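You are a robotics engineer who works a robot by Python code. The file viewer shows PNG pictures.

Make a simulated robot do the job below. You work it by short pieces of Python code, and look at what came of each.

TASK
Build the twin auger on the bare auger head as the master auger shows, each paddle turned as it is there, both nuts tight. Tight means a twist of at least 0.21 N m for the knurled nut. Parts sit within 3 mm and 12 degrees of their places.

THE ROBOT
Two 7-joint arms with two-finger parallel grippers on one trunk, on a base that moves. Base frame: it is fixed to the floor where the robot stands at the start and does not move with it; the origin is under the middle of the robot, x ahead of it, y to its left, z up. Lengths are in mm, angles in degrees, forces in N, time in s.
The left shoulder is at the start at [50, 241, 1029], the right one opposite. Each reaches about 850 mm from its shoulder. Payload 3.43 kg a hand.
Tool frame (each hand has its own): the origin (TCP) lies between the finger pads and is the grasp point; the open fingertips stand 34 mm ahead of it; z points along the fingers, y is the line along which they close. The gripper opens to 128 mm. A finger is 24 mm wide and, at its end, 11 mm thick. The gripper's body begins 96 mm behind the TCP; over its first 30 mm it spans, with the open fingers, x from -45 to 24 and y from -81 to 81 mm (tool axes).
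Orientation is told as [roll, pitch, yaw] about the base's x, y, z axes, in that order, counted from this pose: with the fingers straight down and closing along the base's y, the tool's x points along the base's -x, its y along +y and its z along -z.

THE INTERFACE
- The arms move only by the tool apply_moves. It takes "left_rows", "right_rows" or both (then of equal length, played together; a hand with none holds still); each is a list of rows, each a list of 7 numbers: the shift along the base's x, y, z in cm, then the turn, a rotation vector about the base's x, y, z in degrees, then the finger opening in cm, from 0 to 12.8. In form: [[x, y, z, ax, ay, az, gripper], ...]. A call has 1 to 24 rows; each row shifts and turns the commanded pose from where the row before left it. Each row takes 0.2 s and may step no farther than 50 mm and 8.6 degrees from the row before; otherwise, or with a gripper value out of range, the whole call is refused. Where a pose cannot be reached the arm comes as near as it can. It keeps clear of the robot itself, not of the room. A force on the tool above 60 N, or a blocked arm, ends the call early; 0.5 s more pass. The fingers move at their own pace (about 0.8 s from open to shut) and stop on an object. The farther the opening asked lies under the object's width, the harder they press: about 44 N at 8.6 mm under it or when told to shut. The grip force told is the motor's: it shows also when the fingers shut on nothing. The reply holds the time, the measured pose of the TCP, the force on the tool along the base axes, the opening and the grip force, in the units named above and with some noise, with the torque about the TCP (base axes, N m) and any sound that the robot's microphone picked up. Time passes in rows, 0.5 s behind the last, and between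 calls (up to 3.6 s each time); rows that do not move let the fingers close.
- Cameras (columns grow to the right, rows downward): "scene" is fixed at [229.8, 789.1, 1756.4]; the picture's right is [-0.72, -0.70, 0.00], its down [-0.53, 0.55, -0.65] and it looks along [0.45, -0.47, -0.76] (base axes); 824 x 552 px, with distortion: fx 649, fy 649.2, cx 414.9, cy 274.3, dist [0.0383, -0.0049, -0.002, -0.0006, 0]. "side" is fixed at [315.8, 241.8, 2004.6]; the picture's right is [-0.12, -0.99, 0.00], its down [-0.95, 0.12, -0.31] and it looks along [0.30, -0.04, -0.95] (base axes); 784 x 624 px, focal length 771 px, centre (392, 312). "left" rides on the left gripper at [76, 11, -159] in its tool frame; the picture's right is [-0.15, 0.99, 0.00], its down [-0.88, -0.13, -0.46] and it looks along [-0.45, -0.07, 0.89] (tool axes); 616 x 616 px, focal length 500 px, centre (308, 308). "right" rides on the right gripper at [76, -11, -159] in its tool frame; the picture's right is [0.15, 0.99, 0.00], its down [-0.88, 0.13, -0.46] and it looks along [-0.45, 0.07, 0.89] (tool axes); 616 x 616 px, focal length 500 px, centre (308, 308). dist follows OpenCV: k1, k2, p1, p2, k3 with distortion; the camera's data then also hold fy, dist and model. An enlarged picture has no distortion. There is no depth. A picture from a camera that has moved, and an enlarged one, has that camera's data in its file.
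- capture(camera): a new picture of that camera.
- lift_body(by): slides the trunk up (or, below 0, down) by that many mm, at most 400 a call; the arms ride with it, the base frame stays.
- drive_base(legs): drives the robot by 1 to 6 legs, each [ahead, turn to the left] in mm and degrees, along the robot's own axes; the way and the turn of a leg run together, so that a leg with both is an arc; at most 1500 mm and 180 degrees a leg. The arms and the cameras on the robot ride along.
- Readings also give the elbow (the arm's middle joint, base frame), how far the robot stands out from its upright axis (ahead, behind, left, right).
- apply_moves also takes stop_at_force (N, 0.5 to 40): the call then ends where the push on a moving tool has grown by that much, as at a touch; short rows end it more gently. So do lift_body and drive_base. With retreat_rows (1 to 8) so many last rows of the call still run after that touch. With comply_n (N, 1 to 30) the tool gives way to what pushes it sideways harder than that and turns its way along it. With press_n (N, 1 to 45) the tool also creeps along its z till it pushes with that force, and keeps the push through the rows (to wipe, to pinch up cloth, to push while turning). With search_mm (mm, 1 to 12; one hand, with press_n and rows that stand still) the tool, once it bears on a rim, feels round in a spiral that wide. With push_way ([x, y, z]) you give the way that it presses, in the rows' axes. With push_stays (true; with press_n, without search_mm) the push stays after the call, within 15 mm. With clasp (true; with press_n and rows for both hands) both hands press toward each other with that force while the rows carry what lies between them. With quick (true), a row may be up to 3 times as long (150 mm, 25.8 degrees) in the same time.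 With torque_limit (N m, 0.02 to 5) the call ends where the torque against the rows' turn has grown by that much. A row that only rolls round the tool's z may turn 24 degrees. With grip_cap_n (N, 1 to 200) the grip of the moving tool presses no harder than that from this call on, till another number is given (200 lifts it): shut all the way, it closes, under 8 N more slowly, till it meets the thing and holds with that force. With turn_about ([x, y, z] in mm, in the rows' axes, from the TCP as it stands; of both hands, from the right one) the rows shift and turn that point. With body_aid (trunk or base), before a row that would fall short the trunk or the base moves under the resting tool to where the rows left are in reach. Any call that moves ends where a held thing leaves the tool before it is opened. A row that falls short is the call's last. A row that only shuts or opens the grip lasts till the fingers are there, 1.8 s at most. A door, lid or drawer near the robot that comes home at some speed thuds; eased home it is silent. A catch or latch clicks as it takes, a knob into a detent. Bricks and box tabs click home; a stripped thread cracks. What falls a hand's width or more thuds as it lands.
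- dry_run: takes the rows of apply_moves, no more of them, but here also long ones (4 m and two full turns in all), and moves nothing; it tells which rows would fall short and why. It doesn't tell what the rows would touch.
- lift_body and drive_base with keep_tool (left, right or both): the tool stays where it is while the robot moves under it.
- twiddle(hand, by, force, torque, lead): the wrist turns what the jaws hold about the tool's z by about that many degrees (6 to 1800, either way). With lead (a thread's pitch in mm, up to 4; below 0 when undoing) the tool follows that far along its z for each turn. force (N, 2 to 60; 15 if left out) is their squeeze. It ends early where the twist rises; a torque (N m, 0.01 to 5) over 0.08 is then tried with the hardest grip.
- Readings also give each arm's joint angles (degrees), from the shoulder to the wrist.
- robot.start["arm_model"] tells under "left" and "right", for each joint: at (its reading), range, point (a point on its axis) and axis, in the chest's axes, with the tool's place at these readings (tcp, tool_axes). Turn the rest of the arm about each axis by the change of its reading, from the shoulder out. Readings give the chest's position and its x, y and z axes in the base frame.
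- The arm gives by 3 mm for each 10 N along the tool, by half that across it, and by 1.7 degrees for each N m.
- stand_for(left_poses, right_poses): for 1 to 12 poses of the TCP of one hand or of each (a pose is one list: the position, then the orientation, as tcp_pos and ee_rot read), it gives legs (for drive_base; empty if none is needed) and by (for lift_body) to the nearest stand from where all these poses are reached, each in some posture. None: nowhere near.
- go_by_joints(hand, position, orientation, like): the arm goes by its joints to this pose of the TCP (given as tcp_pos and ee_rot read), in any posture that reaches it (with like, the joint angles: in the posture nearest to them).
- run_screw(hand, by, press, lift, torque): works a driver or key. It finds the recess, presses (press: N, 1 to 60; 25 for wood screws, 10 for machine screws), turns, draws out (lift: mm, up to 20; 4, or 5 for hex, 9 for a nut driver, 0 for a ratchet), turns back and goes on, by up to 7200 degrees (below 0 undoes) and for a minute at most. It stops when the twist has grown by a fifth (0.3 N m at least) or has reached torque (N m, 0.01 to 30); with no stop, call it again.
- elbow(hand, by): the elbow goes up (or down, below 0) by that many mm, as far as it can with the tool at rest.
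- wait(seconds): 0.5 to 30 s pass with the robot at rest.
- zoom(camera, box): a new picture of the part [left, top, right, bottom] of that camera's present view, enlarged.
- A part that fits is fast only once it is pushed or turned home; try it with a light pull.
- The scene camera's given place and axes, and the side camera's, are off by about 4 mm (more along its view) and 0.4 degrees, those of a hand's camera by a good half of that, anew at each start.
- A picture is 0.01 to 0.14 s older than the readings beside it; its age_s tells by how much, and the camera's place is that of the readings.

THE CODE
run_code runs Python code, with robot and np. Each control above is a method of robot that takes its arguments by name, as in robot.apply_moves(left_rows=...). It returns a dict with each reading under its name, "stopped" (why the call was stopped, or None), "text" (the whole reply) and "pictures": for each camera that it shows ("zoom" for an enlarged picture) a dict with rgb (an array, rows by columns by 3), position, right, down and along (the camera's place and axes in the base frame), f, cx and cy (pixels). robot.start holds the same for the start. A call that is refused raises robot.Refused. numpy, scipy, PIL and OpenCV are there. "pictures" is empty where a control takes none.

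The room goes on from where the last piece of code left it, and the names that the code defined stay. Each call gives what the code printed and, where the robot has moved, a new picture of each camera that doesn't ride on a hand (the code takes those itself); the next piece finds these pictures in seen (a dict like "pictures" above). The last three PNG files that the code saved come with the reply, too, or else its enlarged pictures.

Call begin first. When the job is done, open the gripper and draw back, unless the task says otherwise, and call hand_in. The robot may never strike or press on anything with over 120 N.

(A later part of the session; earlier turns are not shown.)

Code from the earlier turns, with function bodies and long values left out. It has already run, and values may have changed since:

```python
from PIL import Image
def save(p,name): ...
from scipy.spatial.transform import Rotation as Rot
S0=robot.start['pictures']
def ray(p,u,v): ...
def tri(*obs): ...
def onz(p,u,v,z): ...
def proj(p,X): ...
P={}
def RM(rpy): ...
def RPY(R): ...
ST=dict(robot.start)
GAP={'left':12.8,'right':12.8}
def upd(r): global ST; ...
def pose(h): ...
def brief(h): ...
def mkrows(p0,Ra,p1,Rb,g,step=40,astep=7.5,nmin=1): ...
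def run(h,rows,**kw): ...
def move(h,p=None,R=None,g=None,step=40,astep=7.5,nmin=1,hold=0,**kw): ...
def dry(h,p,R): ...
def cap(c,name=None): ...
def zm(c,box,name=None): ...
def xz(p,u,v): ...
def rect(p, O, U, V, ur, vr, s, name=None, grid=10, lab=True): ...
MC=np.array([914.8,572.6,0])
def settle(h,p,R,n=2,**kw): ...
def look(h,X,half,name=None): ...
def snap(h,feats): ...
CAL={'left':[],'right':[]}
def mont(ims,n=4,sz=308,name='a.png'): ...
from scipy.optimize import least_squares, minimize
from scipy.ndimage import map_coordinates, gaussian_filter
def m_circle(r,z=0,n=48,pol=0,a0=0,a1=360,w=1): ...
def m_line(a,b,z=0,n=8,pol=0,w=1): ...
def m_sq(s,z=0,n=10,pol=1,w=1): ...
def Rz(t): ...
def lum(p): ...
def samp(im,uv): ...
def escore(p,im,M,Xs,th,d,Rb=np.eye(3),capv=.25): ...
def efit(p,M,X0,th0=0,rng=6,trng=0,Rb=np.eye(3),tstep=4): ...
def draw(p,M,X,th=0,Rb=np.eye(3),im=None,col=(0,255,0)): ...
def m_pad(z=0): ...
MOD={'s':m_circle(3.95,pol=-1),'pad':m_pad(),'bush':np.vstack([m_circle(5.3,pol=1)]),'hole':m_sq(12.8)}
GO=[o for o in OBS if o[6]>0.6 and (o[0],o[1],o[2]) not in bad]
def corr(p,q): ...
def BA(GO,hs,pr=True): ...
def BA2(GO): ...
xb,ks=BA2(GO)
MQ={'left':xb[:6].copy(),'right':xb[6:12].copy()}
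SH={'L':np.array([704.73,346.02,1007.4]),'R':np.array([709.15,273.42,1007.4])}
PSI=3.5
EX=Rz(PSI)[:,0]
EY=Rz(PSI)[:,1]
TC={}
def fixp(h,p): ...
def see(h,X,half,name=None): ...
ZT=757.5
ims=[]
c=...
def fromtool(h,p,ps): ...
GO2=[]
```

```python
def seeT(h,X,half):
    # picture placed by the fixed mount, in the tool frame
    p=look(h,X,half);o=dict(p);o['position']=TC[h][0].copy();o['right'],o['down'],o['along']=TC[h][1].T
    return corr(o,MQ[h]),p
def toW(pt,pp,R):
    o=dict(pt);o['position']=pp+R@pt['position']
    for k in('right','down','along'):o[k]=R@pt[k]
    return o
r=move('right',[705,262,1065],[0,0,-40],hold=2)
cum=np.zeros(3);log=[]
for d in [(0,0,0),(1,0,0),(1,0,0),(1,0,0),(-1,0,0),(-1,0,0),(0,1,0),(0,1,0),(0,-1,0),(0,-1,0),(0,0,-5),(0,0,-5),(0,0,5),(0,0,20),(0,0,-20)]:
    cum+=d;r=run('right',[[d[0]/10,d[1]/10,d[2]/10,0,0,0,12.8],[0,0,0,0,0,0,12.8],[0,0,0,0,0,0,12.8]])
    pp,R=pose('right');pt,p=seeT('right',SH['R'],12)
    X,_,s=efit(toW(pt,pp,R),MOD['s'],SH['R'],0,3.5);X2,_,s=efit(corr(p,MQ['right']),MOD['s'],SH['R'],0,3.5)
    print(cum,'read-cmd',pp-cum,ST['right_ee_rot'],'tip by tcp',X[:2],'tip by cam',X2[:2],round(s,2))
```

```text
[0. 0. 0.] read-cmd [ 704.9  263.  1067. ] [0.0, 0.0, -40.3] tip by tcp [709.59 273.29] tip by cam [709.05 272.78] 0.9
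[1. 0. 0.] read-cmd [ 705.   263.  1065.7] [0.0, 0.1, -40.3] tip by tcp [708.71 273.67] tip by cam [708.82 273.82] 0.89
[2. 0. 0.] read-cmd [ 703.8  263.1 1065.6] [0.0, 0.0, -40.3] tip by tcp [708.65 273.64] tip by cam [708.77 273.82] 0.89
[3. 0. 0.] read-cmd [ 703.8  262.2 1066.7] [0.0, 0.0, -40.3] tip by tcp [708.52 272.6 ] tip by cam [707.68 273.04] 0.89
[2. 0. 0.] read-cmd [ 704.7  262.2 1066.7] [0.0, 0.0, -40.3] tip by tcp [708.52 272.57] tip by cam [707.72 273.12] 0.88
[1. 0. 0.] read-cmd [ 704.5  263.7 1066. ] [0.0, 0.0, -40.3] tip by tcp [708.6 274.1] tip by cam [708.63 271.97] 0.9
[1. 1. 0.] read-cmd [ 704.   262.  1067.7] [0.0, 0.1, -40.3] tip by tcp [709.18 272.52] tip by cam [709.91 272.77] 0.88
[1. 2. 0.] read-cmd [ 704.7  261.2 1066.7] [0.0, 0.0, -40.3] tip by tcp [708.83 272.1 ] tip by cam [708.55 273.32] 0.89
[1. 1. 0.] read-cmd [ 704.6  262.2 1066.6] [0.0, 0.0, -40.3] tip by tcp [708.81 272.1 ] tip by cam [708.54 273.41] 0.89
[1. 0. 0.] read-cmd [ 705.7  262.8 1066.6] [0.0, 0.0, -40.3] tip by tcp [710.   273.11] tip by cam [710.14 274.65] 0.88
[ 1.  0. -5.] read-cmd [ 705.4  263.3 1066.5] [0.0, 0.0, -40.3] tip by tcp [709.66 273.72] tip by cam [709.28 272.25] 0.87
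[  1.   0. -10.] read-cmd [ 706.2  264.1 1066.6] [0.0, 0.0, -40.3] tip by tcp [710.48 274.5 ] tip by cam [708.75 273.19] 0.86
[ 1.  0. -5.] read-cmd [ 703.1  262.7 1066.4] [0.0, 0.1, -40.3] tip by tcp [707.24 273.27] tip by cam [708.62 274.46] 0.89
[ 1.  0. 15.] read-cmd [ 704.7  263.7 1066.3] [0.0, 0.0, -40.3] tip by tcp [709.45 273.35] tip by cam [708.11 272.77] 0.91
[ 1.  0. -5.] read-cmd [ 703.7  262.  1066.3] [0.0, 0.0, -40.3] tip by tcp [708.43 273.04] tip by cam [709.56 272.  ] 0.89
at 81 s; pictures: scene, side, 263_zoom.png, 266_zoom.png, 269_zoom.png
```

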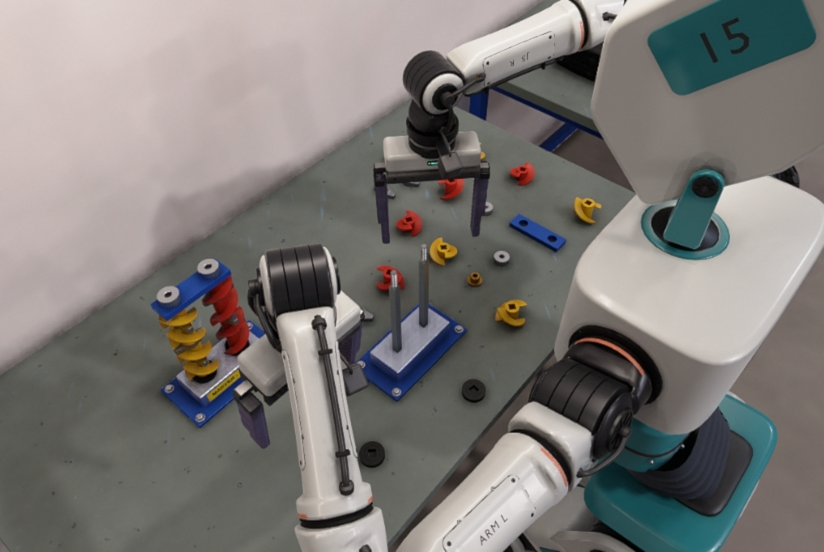

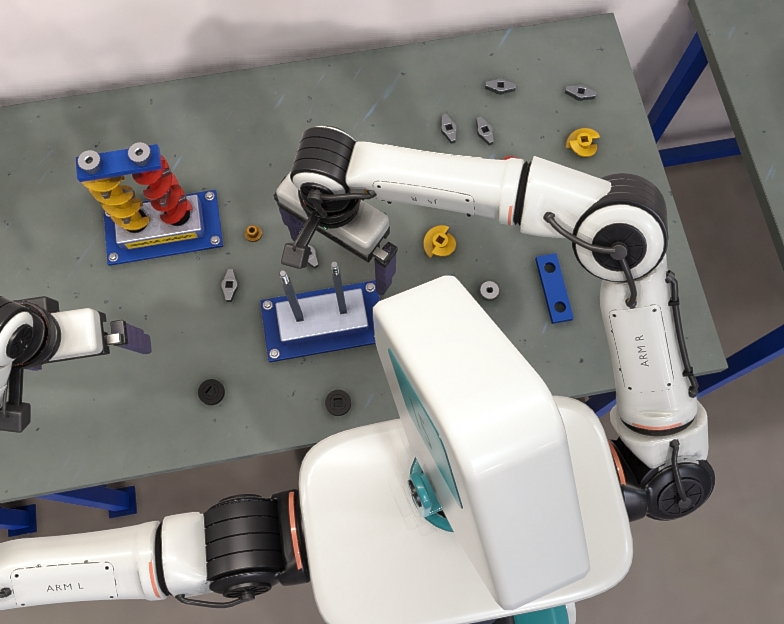

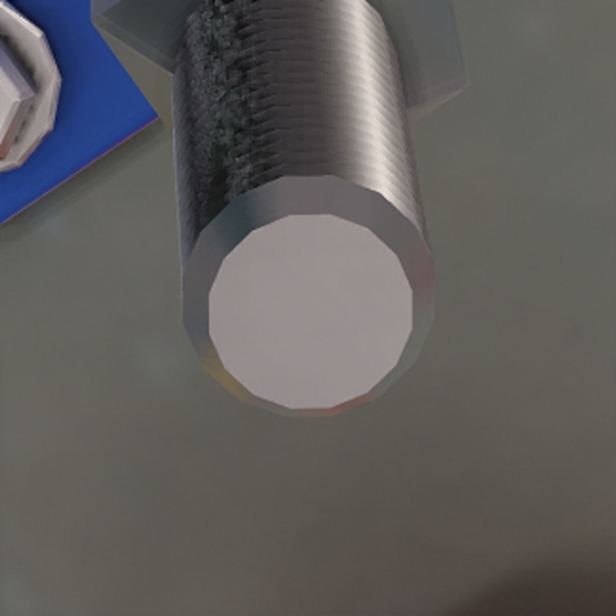

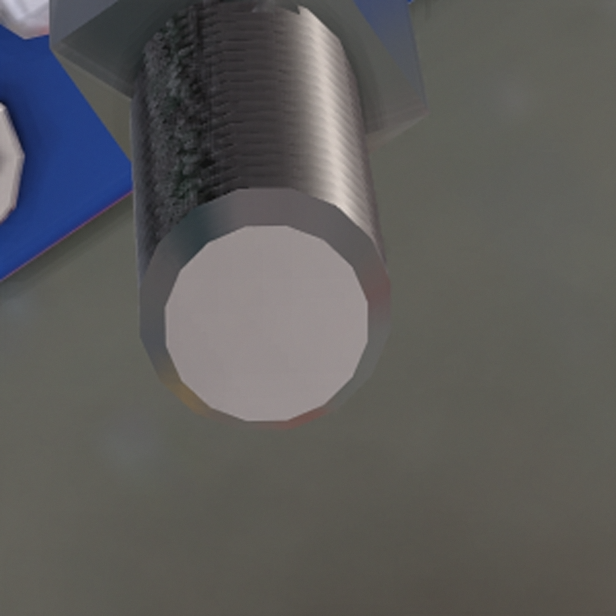

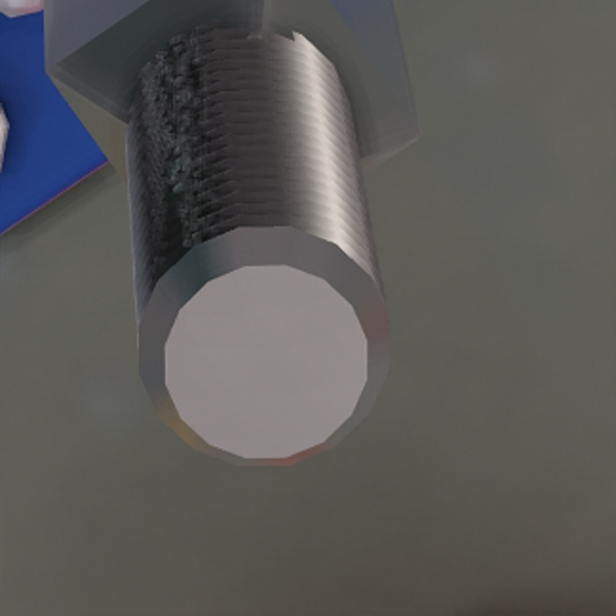

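```python
CMD={h:[*pose(h),0.5] for h in('left','right')}
def cpose(h): return CMD[h][0].copy(),CMD[h][1].copy()
def resync(h,var=0.6):
    CMD[h]=[*pose(h),var]
def blend(h):
    p,R=pose(h);c=CMD[h]
    if np.linalg.norm(p-c[0])>4.5 or Rot.from_matrix(R@c[1].T).magnitude()>np.radians(1.5):
        print('RESYNC',h,p-c[0],Rot.from_matrix(R@c[1].T).as_rotvec(degrees=True));resync(h);return
    c[2]+=0.02;K=c[2]/(c[2]+0.55);c[0]=c[0]+K*(p-c[0]);c[2]*=(1-K)
    c[1]=Rot.from_rotvec(0.5*Rot.from_matrix(R@c[1].T).as_rotvec()).as_matrix()@c[1]
def F(h): return np.array(ST[h+'_contact_force'])
def run(h,rows,**kw):
    for i in range(0,len(rows),24):
        rr=rows[i:i+24];r=upd(robot.apply_moves(**{h+'_rows':rr},**kw))
        if r['stopped']: print('STOPPED:',r['stopped']);resync(h);break
        for w in rr:
            CMD[h][0]=CMD[h][0]+10*np.array(w[:3]);CMD[h][1]=Rot.from_rotvec(w[3:6],degrees=True).as_matrix()@CMD[h][1]
        if 'out of reach' in r['text'] or 'fell short' in r['text']:
            print([l for l in r['text'].split('\n') if 'reach' in l or 'short' in l]);resync(h);r['stopped']='short';break
    for l in r['text'].split('\n'):
        if any(w in l.lower() for w in('sound','heard','thud','click','crack','left the','slid')):print('NOTE',l)
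    if not r['stopped'] and not any(rows[-1][:6]) and np.linalg.norm(F(h))<2.5 and not {'comply_n','press_n'}&set(kw): blend(h)
    return r
def asR(R):
    R=np.asarray(R,float);return RM(R) if R.shape==(3,) else R
def _box(x,y,z,s=8):
    return np.array([[a,b,c] for a in np.linspace(*x,max(2,int((x[1]-x[0])/s)+1)) for b in np.linspace(*y,max(2,int((y[1]-y[0])/s)+1)) for c in np.linspace(*z,max(2,int((z[1]-z[0])/s)+1))])
def gpts(h,gap):
    g=gap/2;s=1 if h=='left' else -1
    fi=np.vstack([_box((-12,12),(g,g+11),(5,34),6),_box((-13,13),(g,g+17),(-96,5),6)])
    body=np.vstack([_box((-45,24),(-81,81),(-170,-96)),_box((-48,48),(-48,48),(-285,-170),16),_box((24,105),(s*11-25,s*11+25),(-195,-135),12)])
    return np.vstack([fi,fi*[1,-1,1]]),body
STACK={'L':794.,'R':794.}
MS=[np.array([913,610.]),np.array([917,538.])]
def clear(h,p,R,gap):
    out={}
    for nm,Q in zip(('fing','body'),gpts(h,gap)):
        W=Q@R.T+p;best=(W[:,2].min()-ZT,'table')
        def cyl(c,r,zt):
            d=np.linalg.norm(W[:,:2]-c[:2],axis=1)-r;e=W[:,2]-zt
            return np.where((d>0)&(e>0),np.hypot(d,e),np.maximum(d,e)).min()
        L=[(cyl(SH[k],8,SH[k][2]),'shaft'+k) for k in SH]+[(cyl(SH[k],28,STACK[k]),'stack'+k) for k in SH]+[(cyl(m,34,1017),'master') for m in MS]
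        for c in((SH['L']+SH['R'])/2,MC):
            u=np.abs((W-c)@EX)-32;v=np.abs((W-c)@EY)-72;L.append((np.maximum(np.maximum(u,v),W[:,2]-797).min(),'box'))
        best=min(L+[best]);out[nm]=(round(float(best[0]),1),best[1])
    return out
def pathclear(h,p0,Ra,p1,Rb,gap):
    n=int(max(2,np.linalg.norm(p1-p0)/15,Rot.from_matrix(Rb@Ra.T).magnitude()*57.3/4));rv=Rot.from_matrix(Rb@Ra.T).as_rotvec()
    cs=[clear(h,p0+(p1-p0)*t,Rot.from_rotvec(rv*t).as_matrix()@Ra,gap) for t in np.linspace(0,1,n+1)[1:]]
    return {k:min(c[k] for c in cs) for k in('fing','body')}
def move(h,p=None,R=None,g=None,step=40,astep=7.5,nmin=1,hold=2,chk=8,**kw):
    p0,Ra=cpose(h);p=p0 if p is None else np.array(p,float);R=Ra if R is None else asR(R)
    g1=GAP[h] if g is None else g
    if chk is not None:
        c=pathclear(h,p0,Ra,p,R,max(g1*10,ST[h+'_finger_gap']))
        if min(c['fing'][0],c['body'][0])<chk: raise RuntimeError(f'clearance {c}')
    rows=mkrows(p0,Ra,p,R,g1,step,astep,nmin)
    if np.linalg.norm(p-p0)>25 or len(rows)>2 and Rot.from_matrix(R@Ra.T).magnitude()>.15:
        d=dry(h,p,R)
        if 'every row' not in d['text']: raise RuntimeError(d['text'])
    GAP[h]=g1
    return run(h,rows+[[0,0,0,0,0,0,g1]]*hold,**kw)
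def dry(h,p,R):
    p0,Ra=cpose(h);R=asR(R);rows=mkrows(p0,Ra,p,R,GAP[h])
    if len(rows)>24: rows=mkrows(p0,Ra,p,R,GAP[h],1e4,1e4,24)
    return robot.dry_run(**{h+'_rows':rows})
def see(h,X,half,name=None):
    pp,R=cpose(h);c={'position':pp+R@TC[h][0],'f':500.5,'cx':308,'cy':308};c['right'],c['down'],c['along']=(R@TC[h][1]).T
    c=corr(c,MQ[h]);u,v=proj(c,X);w=min(max(half*500.5/((np.asarray(X)-c['position'])@c['along']),25),300)
    u=np.clip(u,w,616-w);v=np.clip(v,w,616-w);w=int(w);u=int(u);v=int(v)
    z=zm(h,[u-w,v-w,u+w,v+w],name);o=dict(z)
    for k in('position','right','down','along'):o[k]=c[k]
    return o
MOD['disc']=np.vstack([m_circle(21,pol=1,n=48),m_sq(14.2,pol=1,w=1.5),m_circle(13.45,pol=1,n=24,w=.7)])
r=move('right',[680,60,1080],[0,0,0]);
D1=np.array([606.4,504.1,ZT+10]);TILT=32
def tcp_for(X,R,off): return np.asarray(X,float)-R@np.asarray(off,float)
Rg=RM([0,-TILT,-43]);pg=tcp_for([*D1[:2],ZT+5],Rg,[8.1,0,31.7]);print(pg,clear('left',pg,Rg,65))
r=move('left',pg+[0,0,150],Rg,g=7.0);r=move('left',pg+[0,0,45]);brief('left');print(ST['left_joint angles'],ST['left_elbow'])
p=see('left',D1,34);X,th,s=efit(p,MOD['disc'],D1,47,5,8);print(X,th,s)
mont([cap('left')['rgb'],draw(p,MOD['disc'],X,th)],2,616)
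```

```text
[599.14 510.87 793.68] {'fing': (1.0, 'table'), 'body': (95.0, 'table')}
left t 86.2 p [598.6, 510.7, 837.6] r [0.2, -32.0, -43.2] F [0.1, 1.1, -0.8] T [0.02, -0.01, 0.01] gap 69.6 gf 0.0 stop None
[132.5, 125.9, -134.4, 137.3, 83.2, -73.4, -28.4] [217.8, 656.2, 980.9]
[608.25 502.26 767.5 ] 46.510905997299915 0.5058089355476142
at 86 s; pictures: scene, side, a.png
```

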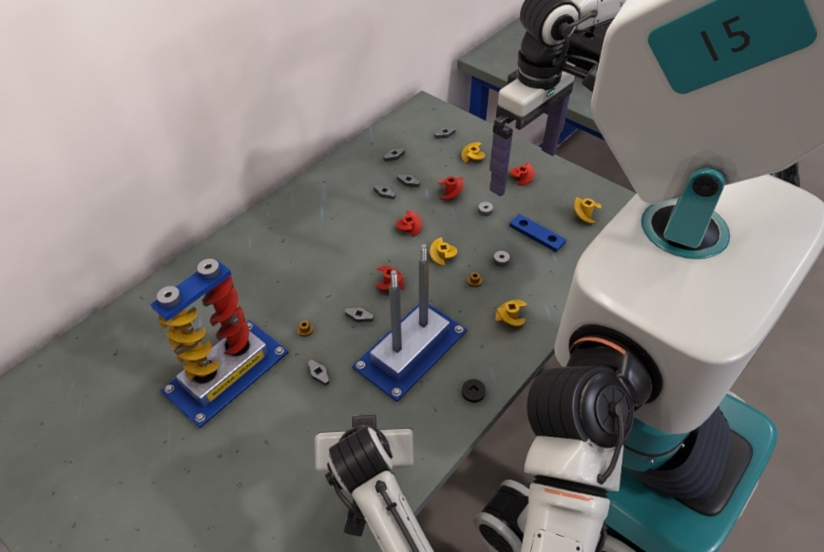

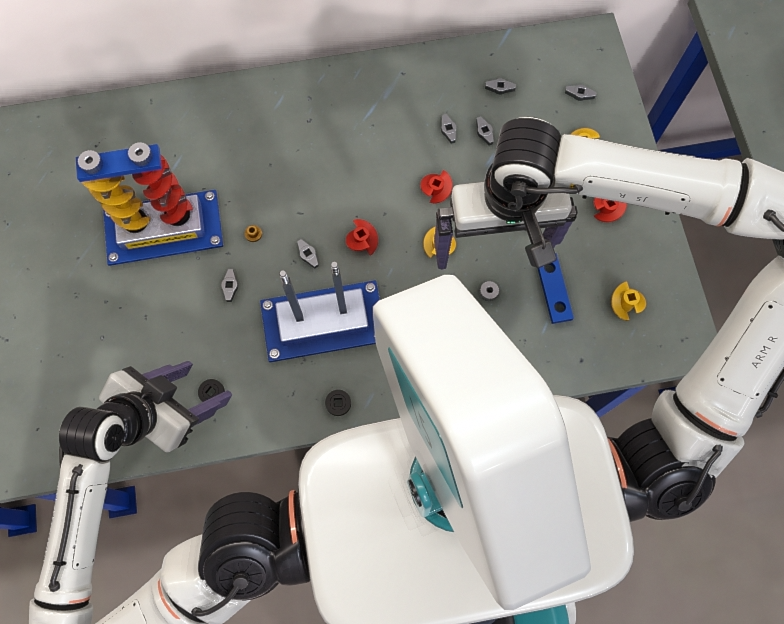

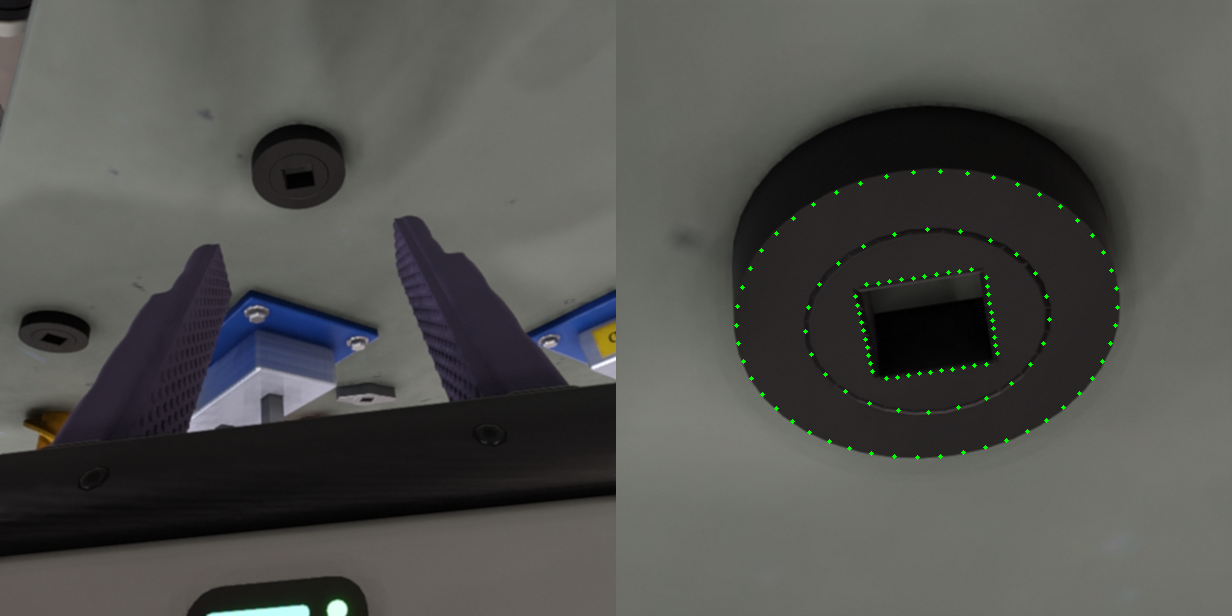

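```python
D1=np.array([607.1,503.4,769.5])
pg=tcp_for([*D1[:2],ZT+5],Rg,[8.1,0,31.7])
r=move('left',pg+[0,0,9],Rg,step=15,chk=3);brief('left');print(cpose('left')[0])
def creep(h,d,n,fmax=3.0,pr=True):
    # small steps, each with a pause, until the force has grown
    upd(robot.wait(seconds=0.5));f0=F(h);out=[]
    for i in range(n):
        r=run(h,[[d[0]/10,d[1]/10,d[2]/10,0,0,0,GAP[h]]]+[[0,0,0,0,0,0,GAP[h]]]*2)
        f=F(h)-f0;out.append((cpose(h)[0],f))
        if pr:print(cpose(h)[0],ST[h+'_tcp_pos'],f)
        if np.linalg.norm(f)>fmax or r['stopped']:break
    return out
o=creep('left',[0,0,-1],14,4)
p=see('left',D1,45);mont([cap('left')['rgb'],p['rgb']],2,616)
```

```text
left t 87.3 p [600.9, 509.9, 803.1] r [0.2, -32.0, -43.2] F [0.4, -0.5, 0.3] T [0.0, 0.01, 0.02] gap 69.6 gf 0.0 stop None
[600.13 510.1  802.79]
[600.43 510.22 802.01] [601.4, 510.6, 802.7] [ 0.4 -0.2 -0.7]
[600.3  510.32 801.09] [599.8, 510.7, 801.4] [-0.1 -1.1  0.4]
[600.26 510.22 800.05] [600.1, 509.8, 799.9] [ 0.3 -0.8  0.2]
[600.23 510.54 799.1 ] [600.1, 511.9, 799.3] [ 0.6 -0.9 -0.8]
[600.13 510.46 797.86] [599.7, 510.1, 796.8] [ 0.2 -0.7 -0.3]
[600.45 510.41 796.78] [601.9, 510.2, 796.4] [-0.7 -0.9  0.1]
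[600.24 510.59 795.83] [599.3, 511.4, 796.1] [-0.2 -1.1 -0.4]
[599.94 510.68 794.83] [598.5, 511.1, 794.8] [ 0.5 -0.4 -0.5]
[599.94 510.68 793.83] [598.7, 511.5, 794.6] [1.  1.  1.9]
[599.94 510.68 792.83] [598.8, 511.5, 794.5] [1.1 1.3 5.6]
at 95 s; pictures: scene, side, a.png
```

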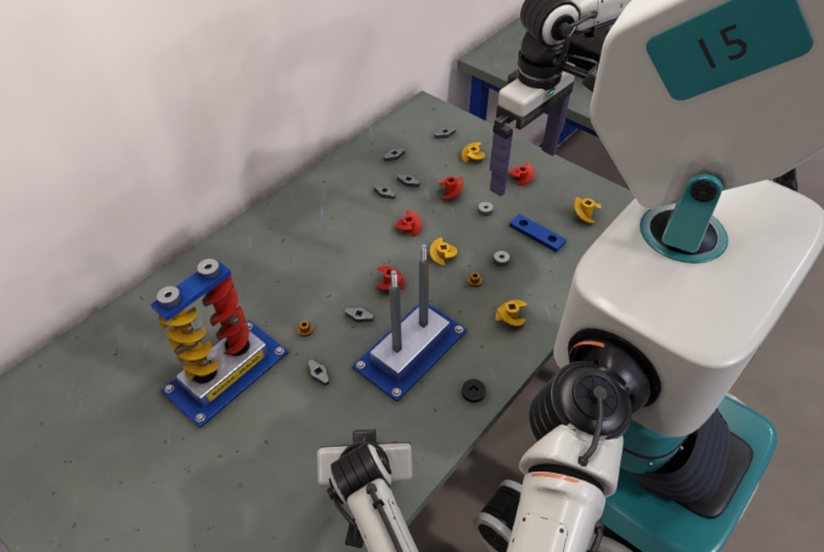

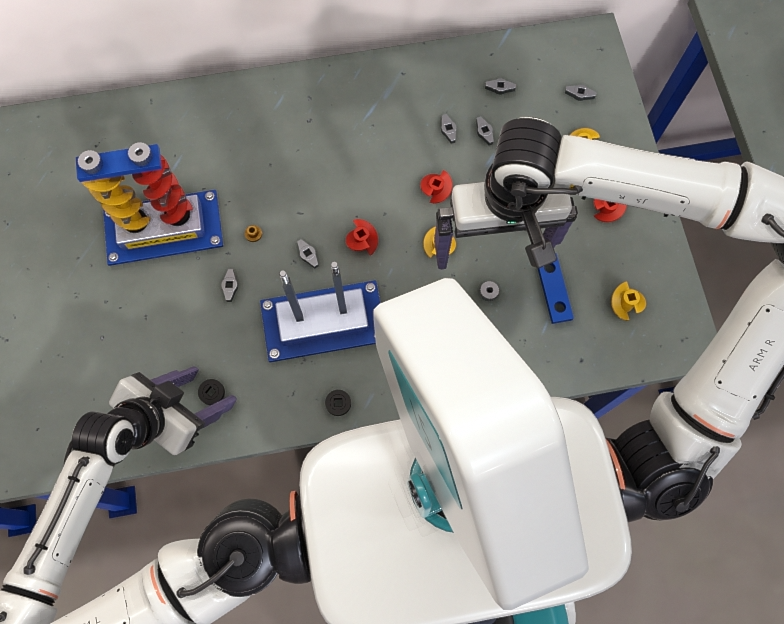

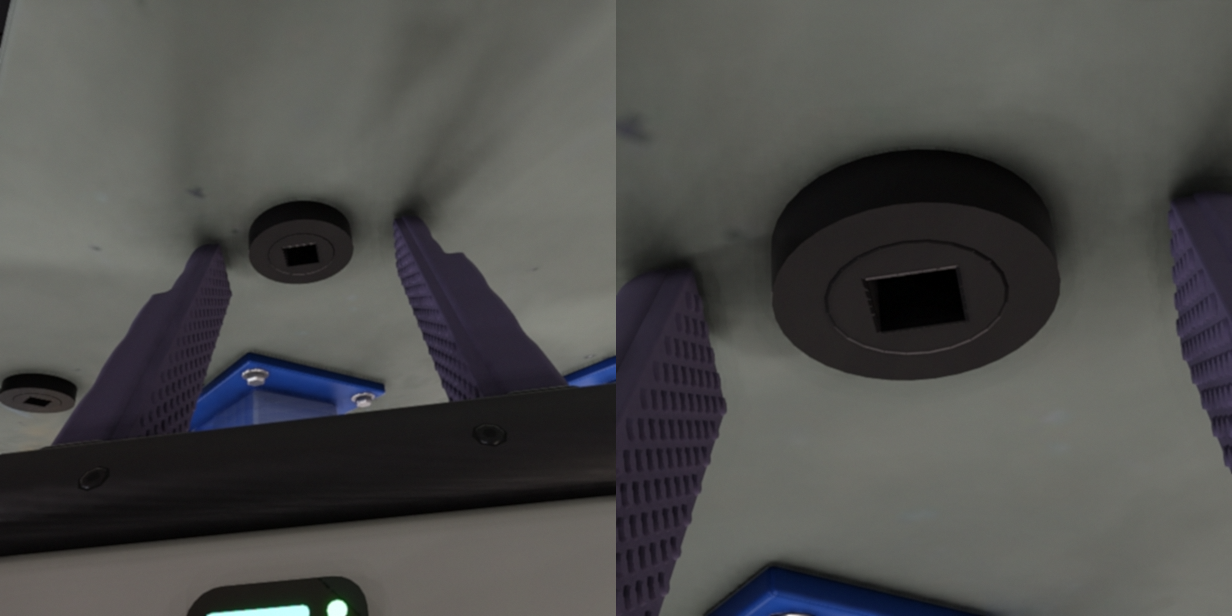

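```python
ZT=759.5
r=move('left',cpose('left')[0]+[0,0,2.5],chk=None)
p=see('left',D1,32);X,th,s=efit(p,MOD['disc'],[*D1[:2],ZT+10],47,4,8);print(X,th,s)
pg=tcp_for([*X[:2],ZT+5],Rg,[8.1,0,31.7]);pg[2]=795.3
r=move('left',pg,Rg,chk=None);brief('left')
p=see('left',D1,32);X,th,s=efit(p,MOD['disc'],[*D1[:2],ZT+10],47,4,8);print(X,th,s)
def grip(h,cap=25):
    GAP[h]=0;r=run(h,[[0,0,0,0,0,0,0]]*4,grip_cap_n=cap);brief(h);return r
r=grip('left',30)
p=see('left',D1,32);X,th,s=efit(p,MOD['disc'],[*D1[:2],ZT+10],47,4,8);print(X,th,s)
pp,R=cpose('left');HOLD={'left':(R.T@(X-pp),R.T@Rz(th))};print(HOLD['left'][0])
def held(h):
    pp,R=cpose(h);return pp+R@HOLD[h][0],R@HOLD[h][1]
r=move('left',pp+[0,0,40],step=15,chk=None);brief('left')
X0,Rb=held('left');p=see('left',X0,32);X,th,s=efit(p,MOD['disc'],X0,0,3,4,Rb);print(X-X0,th,s)
mont([cap('left')['rgb'],draw(p,MOD['disc'],X,th,Rb)],2,616)
```

```text
[605.89 503.22 769.5 ] 47.31361369450985 0.5235327962893196
left t 96.6 p [599.9, 510.4, 797.7] r [-0.2, -32.0, -42.9] F [0.3, -1.0, 0.6] T [-0.03, 0.02, 0.01] gap 69.6 gf 0.1 stop None
[606.7  502.02 769.5 ] 46.523794513991106 0.5060849774351734
left t 98.9 p [599.8, 510.3, 797.6] r [-0.2, -32.0, -42.9] F [-0.3, -1.1, -0.1] T [0.01, -0.01, 0.0] gap 40.9 gf 26.3 stop None
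[608.19 502.62 769.5 ] 46.84797308719448 0.5288949916310763
[ 4.05  0.85 28.77]
left t 100.0 p [598.8, 510.3, 836.6] r [-0.2, -32.1, -42.9] F [-0.2, 0.3, -0.2] T [0.02, -0.05, -0.02] gap 40.9 gf 26.1 stop None
[-0.76  0.77 -0.  ] -0.35559423162885256 0.48792445353972863
at 100 s; pictures: scene, side, a.png
```

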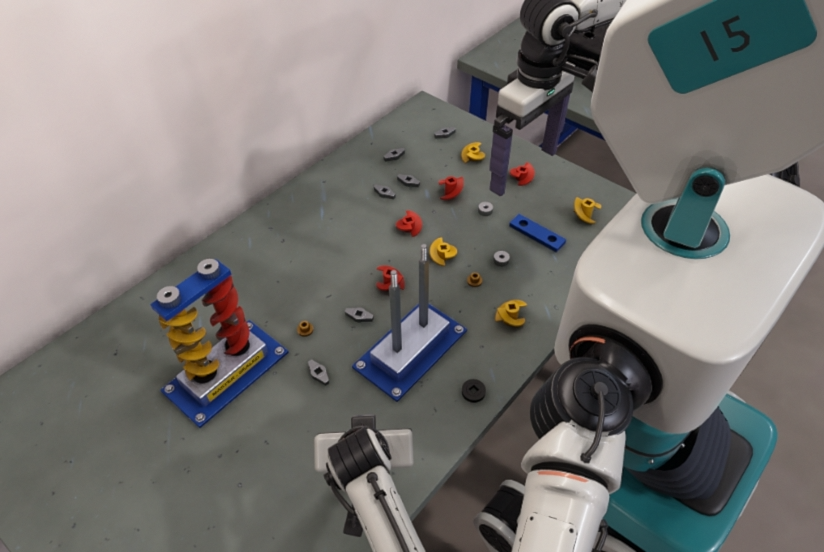

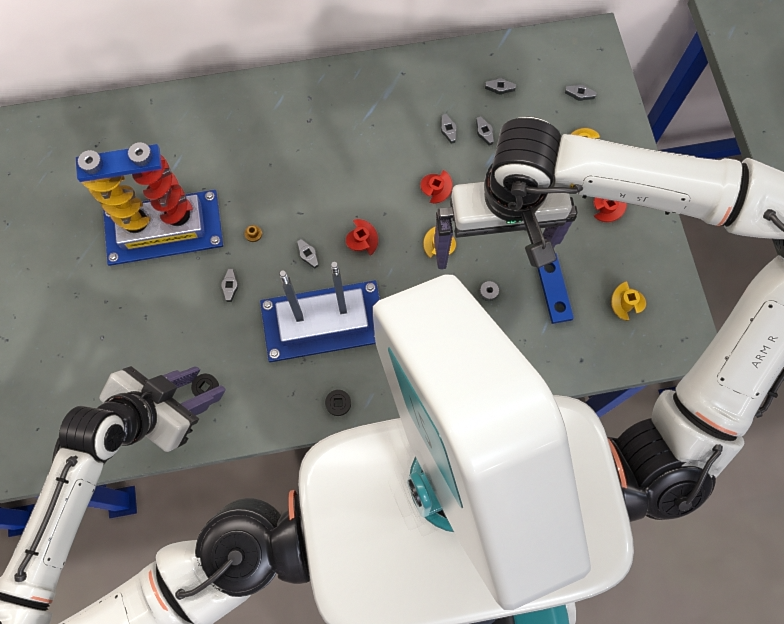

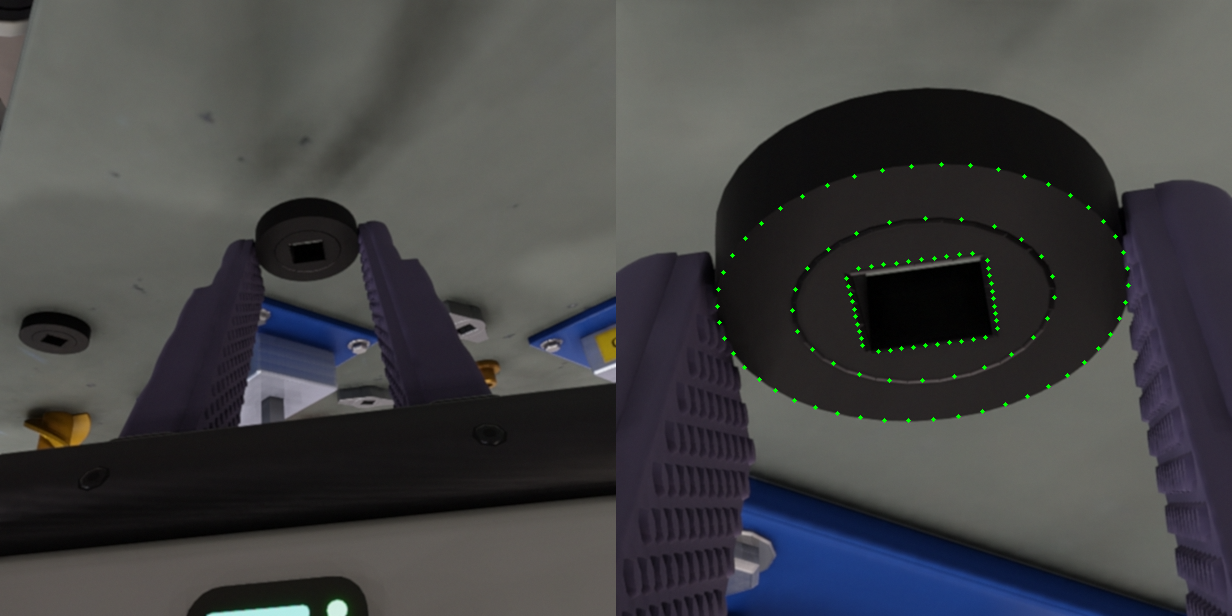

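```python
def tfit(p,M,X,Rb,free=(1,1,0,1,1,1)):
    # refine position (part axes) and rotation
    L=lum(p);pxmm=p['f']/((X-p['position'])@p['along']);idx=[i for i in range(6) if free[i]];sc=np.array([1,1,2,5,5,5.])
    for sg,d in((.3,.5),(.18,.3),(.08,.15)):
        im=gaussian_filter(L,max(sg*pxmm,.7));d=max(d,1/pxmm)
        def ap(q):
            v=np.zeros(6);v[idx]=q;v*=sc;return X+Rb@v[:3],Rb@Rot.from_rotvec(v[3:],degrees=True).as_matrix()
        def f(q):
            x,r=ap(q);return -escore(p,im,M,x[None],0,d,r,.5)[0]
        n=len(idx);o=minimize(f,np.zeros(n),method='Nelder-Mead',options=dict(initial_simplex=np.vstack([np.zeros(n),np.eye(n)*sg]),xatol=.004,fatol=1e-5,maxfev=1500))
        X,Rb=ap(o.x)
    return X,Rb,-o.fun
def eul(R): return Rot.from_matrix(R).as_euler('zyx',degrees=True)
def tiltof(R): return np.degrees(np.array([R[0,2],R[1,2]]))
def yawof(R): return np.degrees(np.arctan2(R[1,0],R[0,0]))
X2,R2,s=tfit(p,MOD['disc'],X,Rb@Rz(th));print(X2-X0,tiltof(R2),yawof(R2),s)
X3,R3,s=tfit(p,MOD['disc'],X,Rb@Rz(th),(1,1,1,1,1,1));print(X3-X0,tiltof(R3),yawof(R3),s)
pp,R=cpose('left');print(R.T@(X2-pp),R.T@(X3-pp))
```

```text
[-1.09  1.05  0.01] [-1.07  0.38] 47.829869458228195 0.39945004577113385
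[-1.38  1.37  0.24] [-1.19  0.57] 48.210613477523424 0.39796972914801343
[ 5.33  0.87 27.96] [ 5.57  0.91 27.54]
at 100 s; pictures: none, as the robot has not moved
```

```python
def goal(h,Xtop,yaw):
    # tool pose that puts the held part's top centre at Xtop, upright, with this yaw
    R=Rz(yaw)@HOLD[h][1].T;return np.asarray(Xtop,float)-R@HOLD[h][0],R
pp,R=cpose('left');HOLD['left']=(R.T@(X-pp),R.T@Rz(46.8))
pt,Rt=goal('left',SH['L']+[0,0,32],PSI);print(pt,RPY(Rt))
r=move('left',[pp[0]+20,pp[1]-10,pt[2]+10]);r=move('left',pt,Rt);r=move('left',pt,Rt);brief('left');print(ST['left_joint angles'],ST['left_elbow'])
X0,Rb=held('left');p=see('left',X0-[0,0,15],38)
X,th,s=efit(p,MOD['disc'],X0,0,3,4,Rb);print('disc',X,th,s)
Xs,_,s=efit(p,MOD['s'],SH['L'],0,4);print('stud',Xs,s)
im=draw(p,MOD['disc'],X,th,Rb);im=draw(p,MOD['s'],Xs,im=im)
u,v=proj(S0['side'],X0-[0,0,15]);ps=zm('side',[u-50,v-40,u+50,v+40],'b.png')
mont([cap('left')['rgb'],im],2,616)
```

```text
[ 703.22  356.7  1065.94] [ -0.17 -32.05 -86.21]
left t 104.5 p [702.8, 356.4, 1065.9] r [-0.1, -31.5, -86.0] F [-0.2, -0.7, -0.3] T [-0.03, 0.01, 0.05] gap 40.9 gf 25.9 stop None
[110.4, 61.7, -85.6, 108.6, 126.5, -82.8, -37.4] [482.3, 675.4, 1168.7]
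disc [ 704.74  344.76 1039.34] -0.33028085584914635 0.44131504379186554
stud [ 706.02  347.53 1007.4 ] 0.5653552826180541
at 105 s; pictures: scene, side, b.png, a.png
```

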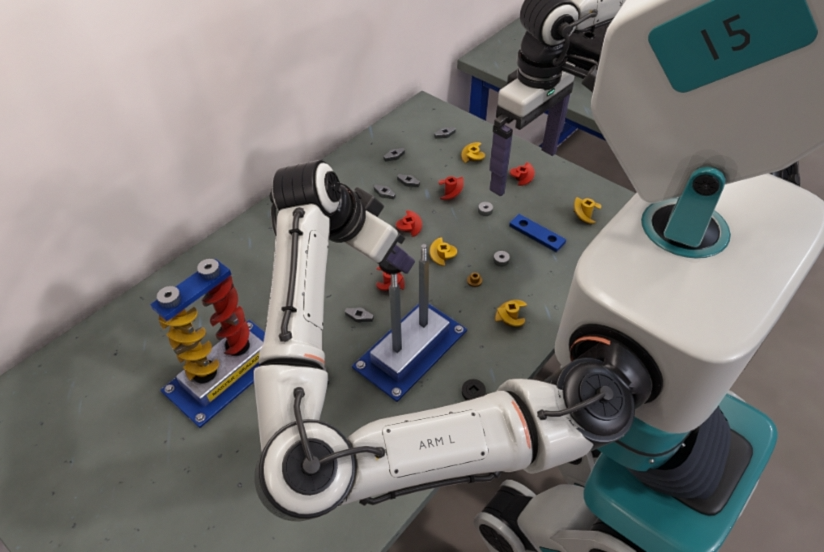

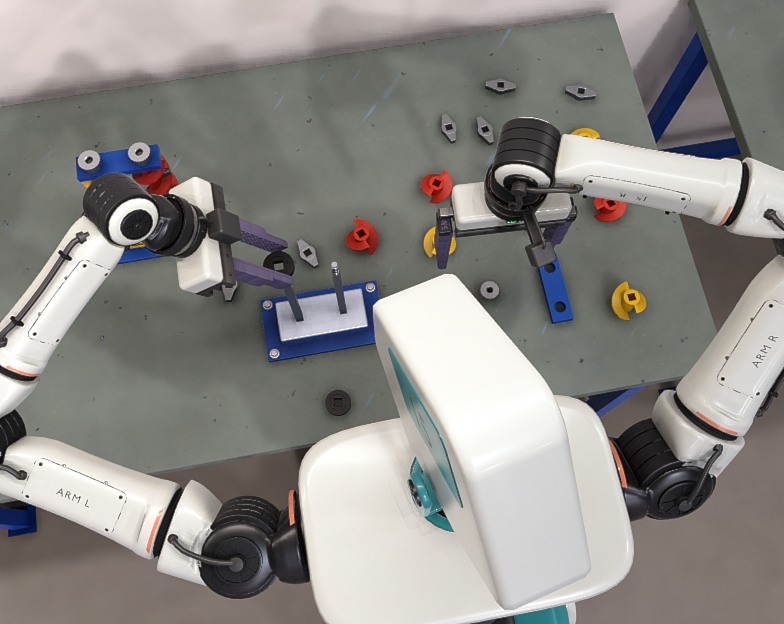

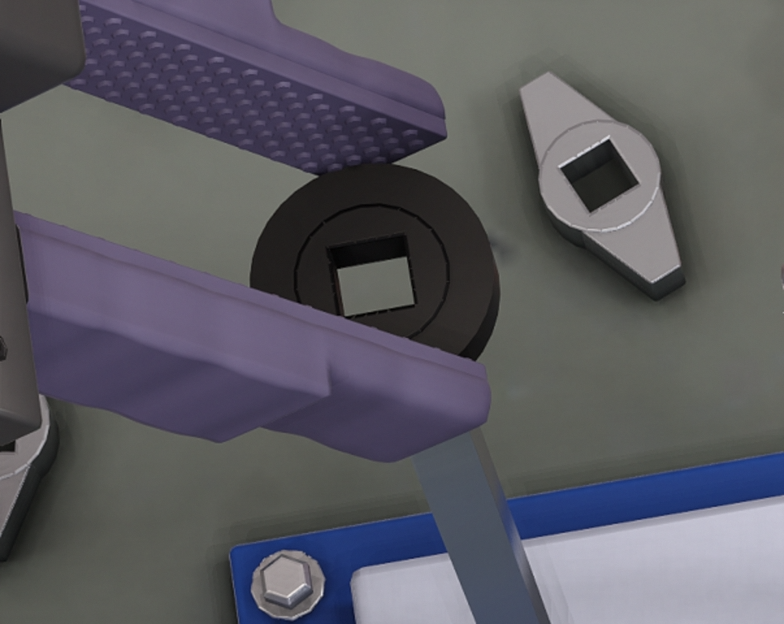

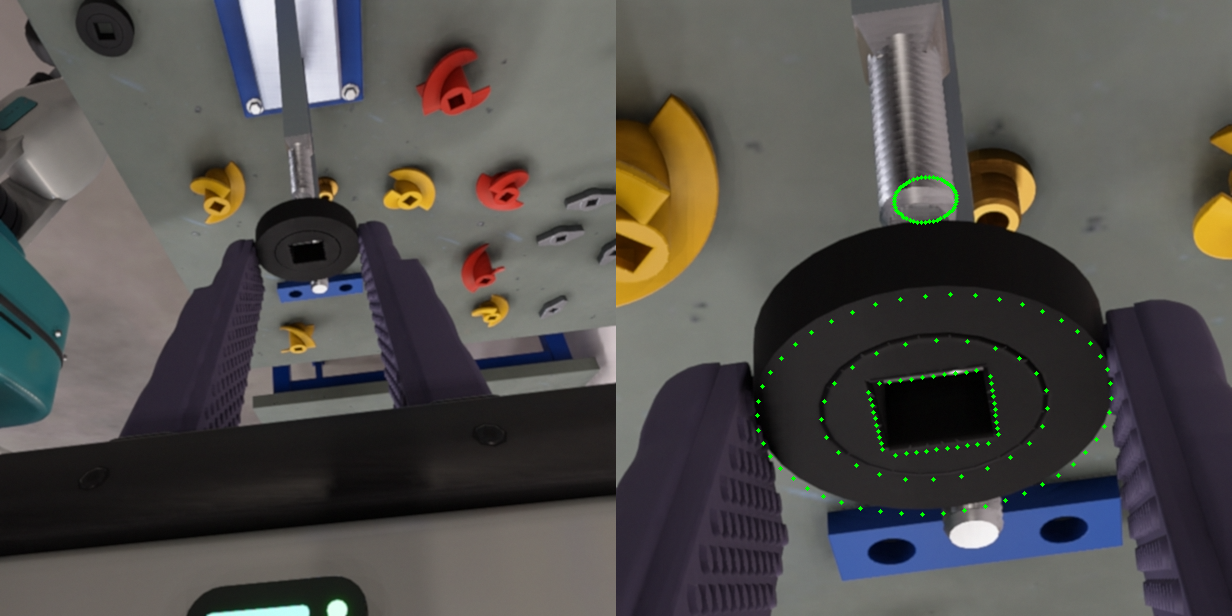

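```python
MOD['disc']=np.vstack([m_circle(21,pol=0,n=48),m_circle(13.45,pol=1,n=24,w=.7),m_circle(12.85,pol=-1,n=24,w=.7),m_sq(13.6,pol=0,w=.7),m_circle(21,z=-10,pol=1,n=16,a0=90-0,a1=90+1e-3)[:0]])
def discfit(h,name=None):
    X0,Rb=held(h);p=see(h,X0-[0,0,8],32);best=None
    dv=Rb.T@(p['position']-X0);a=np.degrees(np.arctan2(dv[1],dv[0]))
    M=np.vstack([MOD['disc'],m_circle(21,z=-10,pol=1,n=20,a0=a-65,a1=a+65)])
    ty=cpose(h)[1][:,1]
    for t in(-8,-4,0,4,8):
        R1=Rot.from_rotvec(ty*t,degrees=True).as_matrix()@Rb
        X,th,s=efit(p,M,X0,0,3,0,R1);o=tfit(p,M,X,R1)
        if best is None or o[2]>best[2]:best=o
    print('disc',best[0],'tilt',tiltof(best[1]),'yaw',yawof(best[1]),best[2])
    return best,draw(p,M,best[0],0,best[1])
b1,i1=discfit('left');upd(robot.wait(seconds=3));b2,i2=discfit('left');mont([i1,i2],2,616);brief('left')
```

```text
disc [ 704.69  345.94 1039.33] tilt [-0.5  0. ] yaw 2.2102049845135183 0.5414950196610246
disc [ 704.68  345.96 1039.34] tilt [-0.45  0.  ] yaw 1.5295808351671423 0.5503653149263494
left t 107.5 p [702.8, 356.3, 1065.9] r [-0.1, -31.6, -86.0] F [0.3, 0.3, 0.2] T [0.01, 0.0, 0.0] gap 40.9 gf 25.8 stop None
at 108 s; pictures: scene, side, a.png
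```

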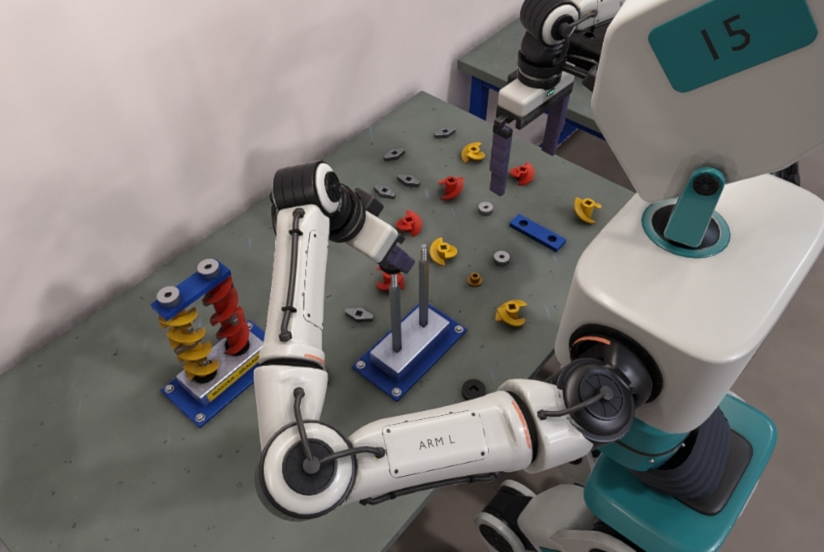

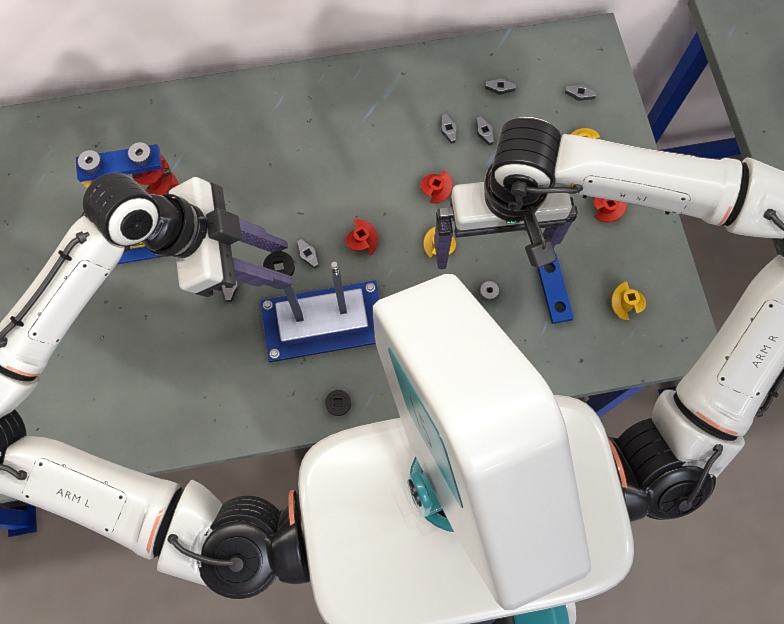

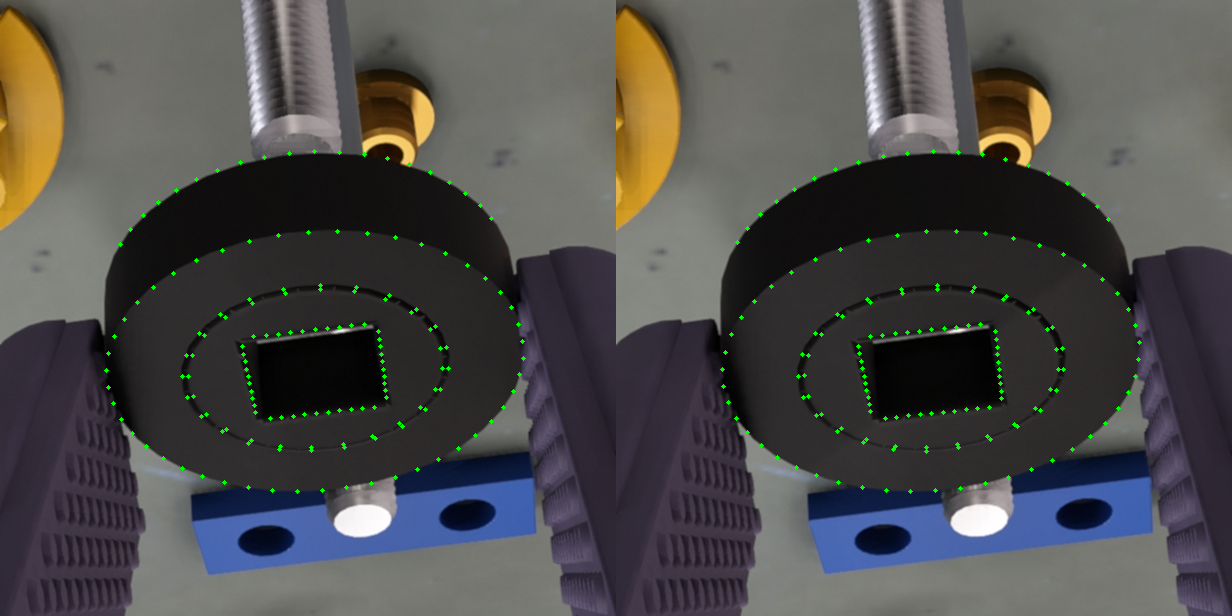

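```python
def m_vline(x,y,z0,z1,nx,ny,n=10,pol=0,w=1):
    return np.c_[np.full(n,x),np.full(n,y),np.linspace(z0,z1,n),np.tile([nx,ny,0],(n,1)),np.full(n,pol),np.full(n,w)]
def studmodel(p,X,top=True):
    dv=p['position']-X;a=np.degrees(np.arctan2(dv[1],dv[0]));L=[]
    if top: L=[m_circle(3.95,pol=0,n=36),m_circle(4.9,z=-1.8,n=16,a0=a-80,a1=a+80)]
    for s in(-90,90):
        n=Rz(a+s)[:,0];L.append(m_vline(*(4.85*n[:2]),-3,-24,*n[:2],8,0,.6))
        cs=[Rz(PSI)@[i*6,j*6,0] for i in(-1,1) for j in(-1,1)];c=max(cs,key=lambda c:c@n)
        L.append(m_vline(*c[:2],-38,-60,*n[:2],6,0,.6))
    return np.vstack(L)
def studfit(h,k):
    p=see(h,SH[k]-[0,0,22],32);M=studmodel(p,SH[k]);X,_,s=efit(p,M,SH[k],0,3.5);print('stud',k,X-SH[k],round(s,2));return X,draw(p,M,X)
XL,i1=studfit('left','L');XR,i2=studfit('left','R')
mont([i1,i2],2,616)
```

```text
stud L [0.28 1.61 0.  ] 0.62
stud R [ 0.04 -3.33  0.  ] 0.69
at 108 s; pictures: a.png
```

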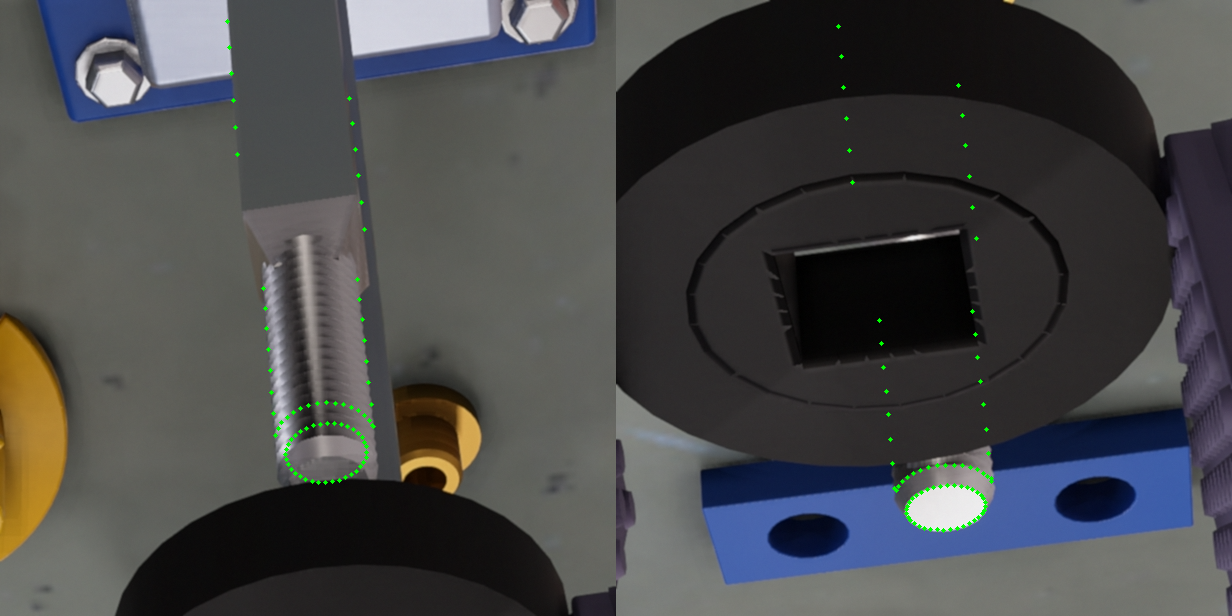

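```python
def avgpic(h,p,ps):
    pp,R=ps;o=dict(p);C=np.c_[p['right'],p['down'],p['along']]
    o['position']=(pp+R@TC[h][0]+p['position'])/2;o['right'],o['down'],o['along']=Rot.from_matrix(np.array([C,R@TC[h][1]])).mean().as_matrix().T;return o
TC['left']=(np.array([76.1,11.6,-159.5]),TC['left'][1]);TC['right']=(np.array([76.2,-11.2,-158.9]),TC['right'][1])
GO3=[]
for o in GO:
    p2=avgpic(o[0],o[3],CAL[o[0]][o[1]]['pose']);u=proj(o[3],o[4]);GO3.append((o[0],o[1],o[2],p2,onz(p2,*u,o[4][2]),o[5],o[6]))
# the held disc lies on the tool's mid plane: keep that observation in the tool frame
pp,R=cpose('left');pcur=see('left',b2[0],32);uvd=proj(pcur,b2[0]);pdisc=dict(pcur);pdisc['position']=TC['left'][0];pdisc['right'],pdisc['down'],pdisc['along']=TC['left'][1].T
```

```text
at 108 s; pictures: 322_zoom.png
```

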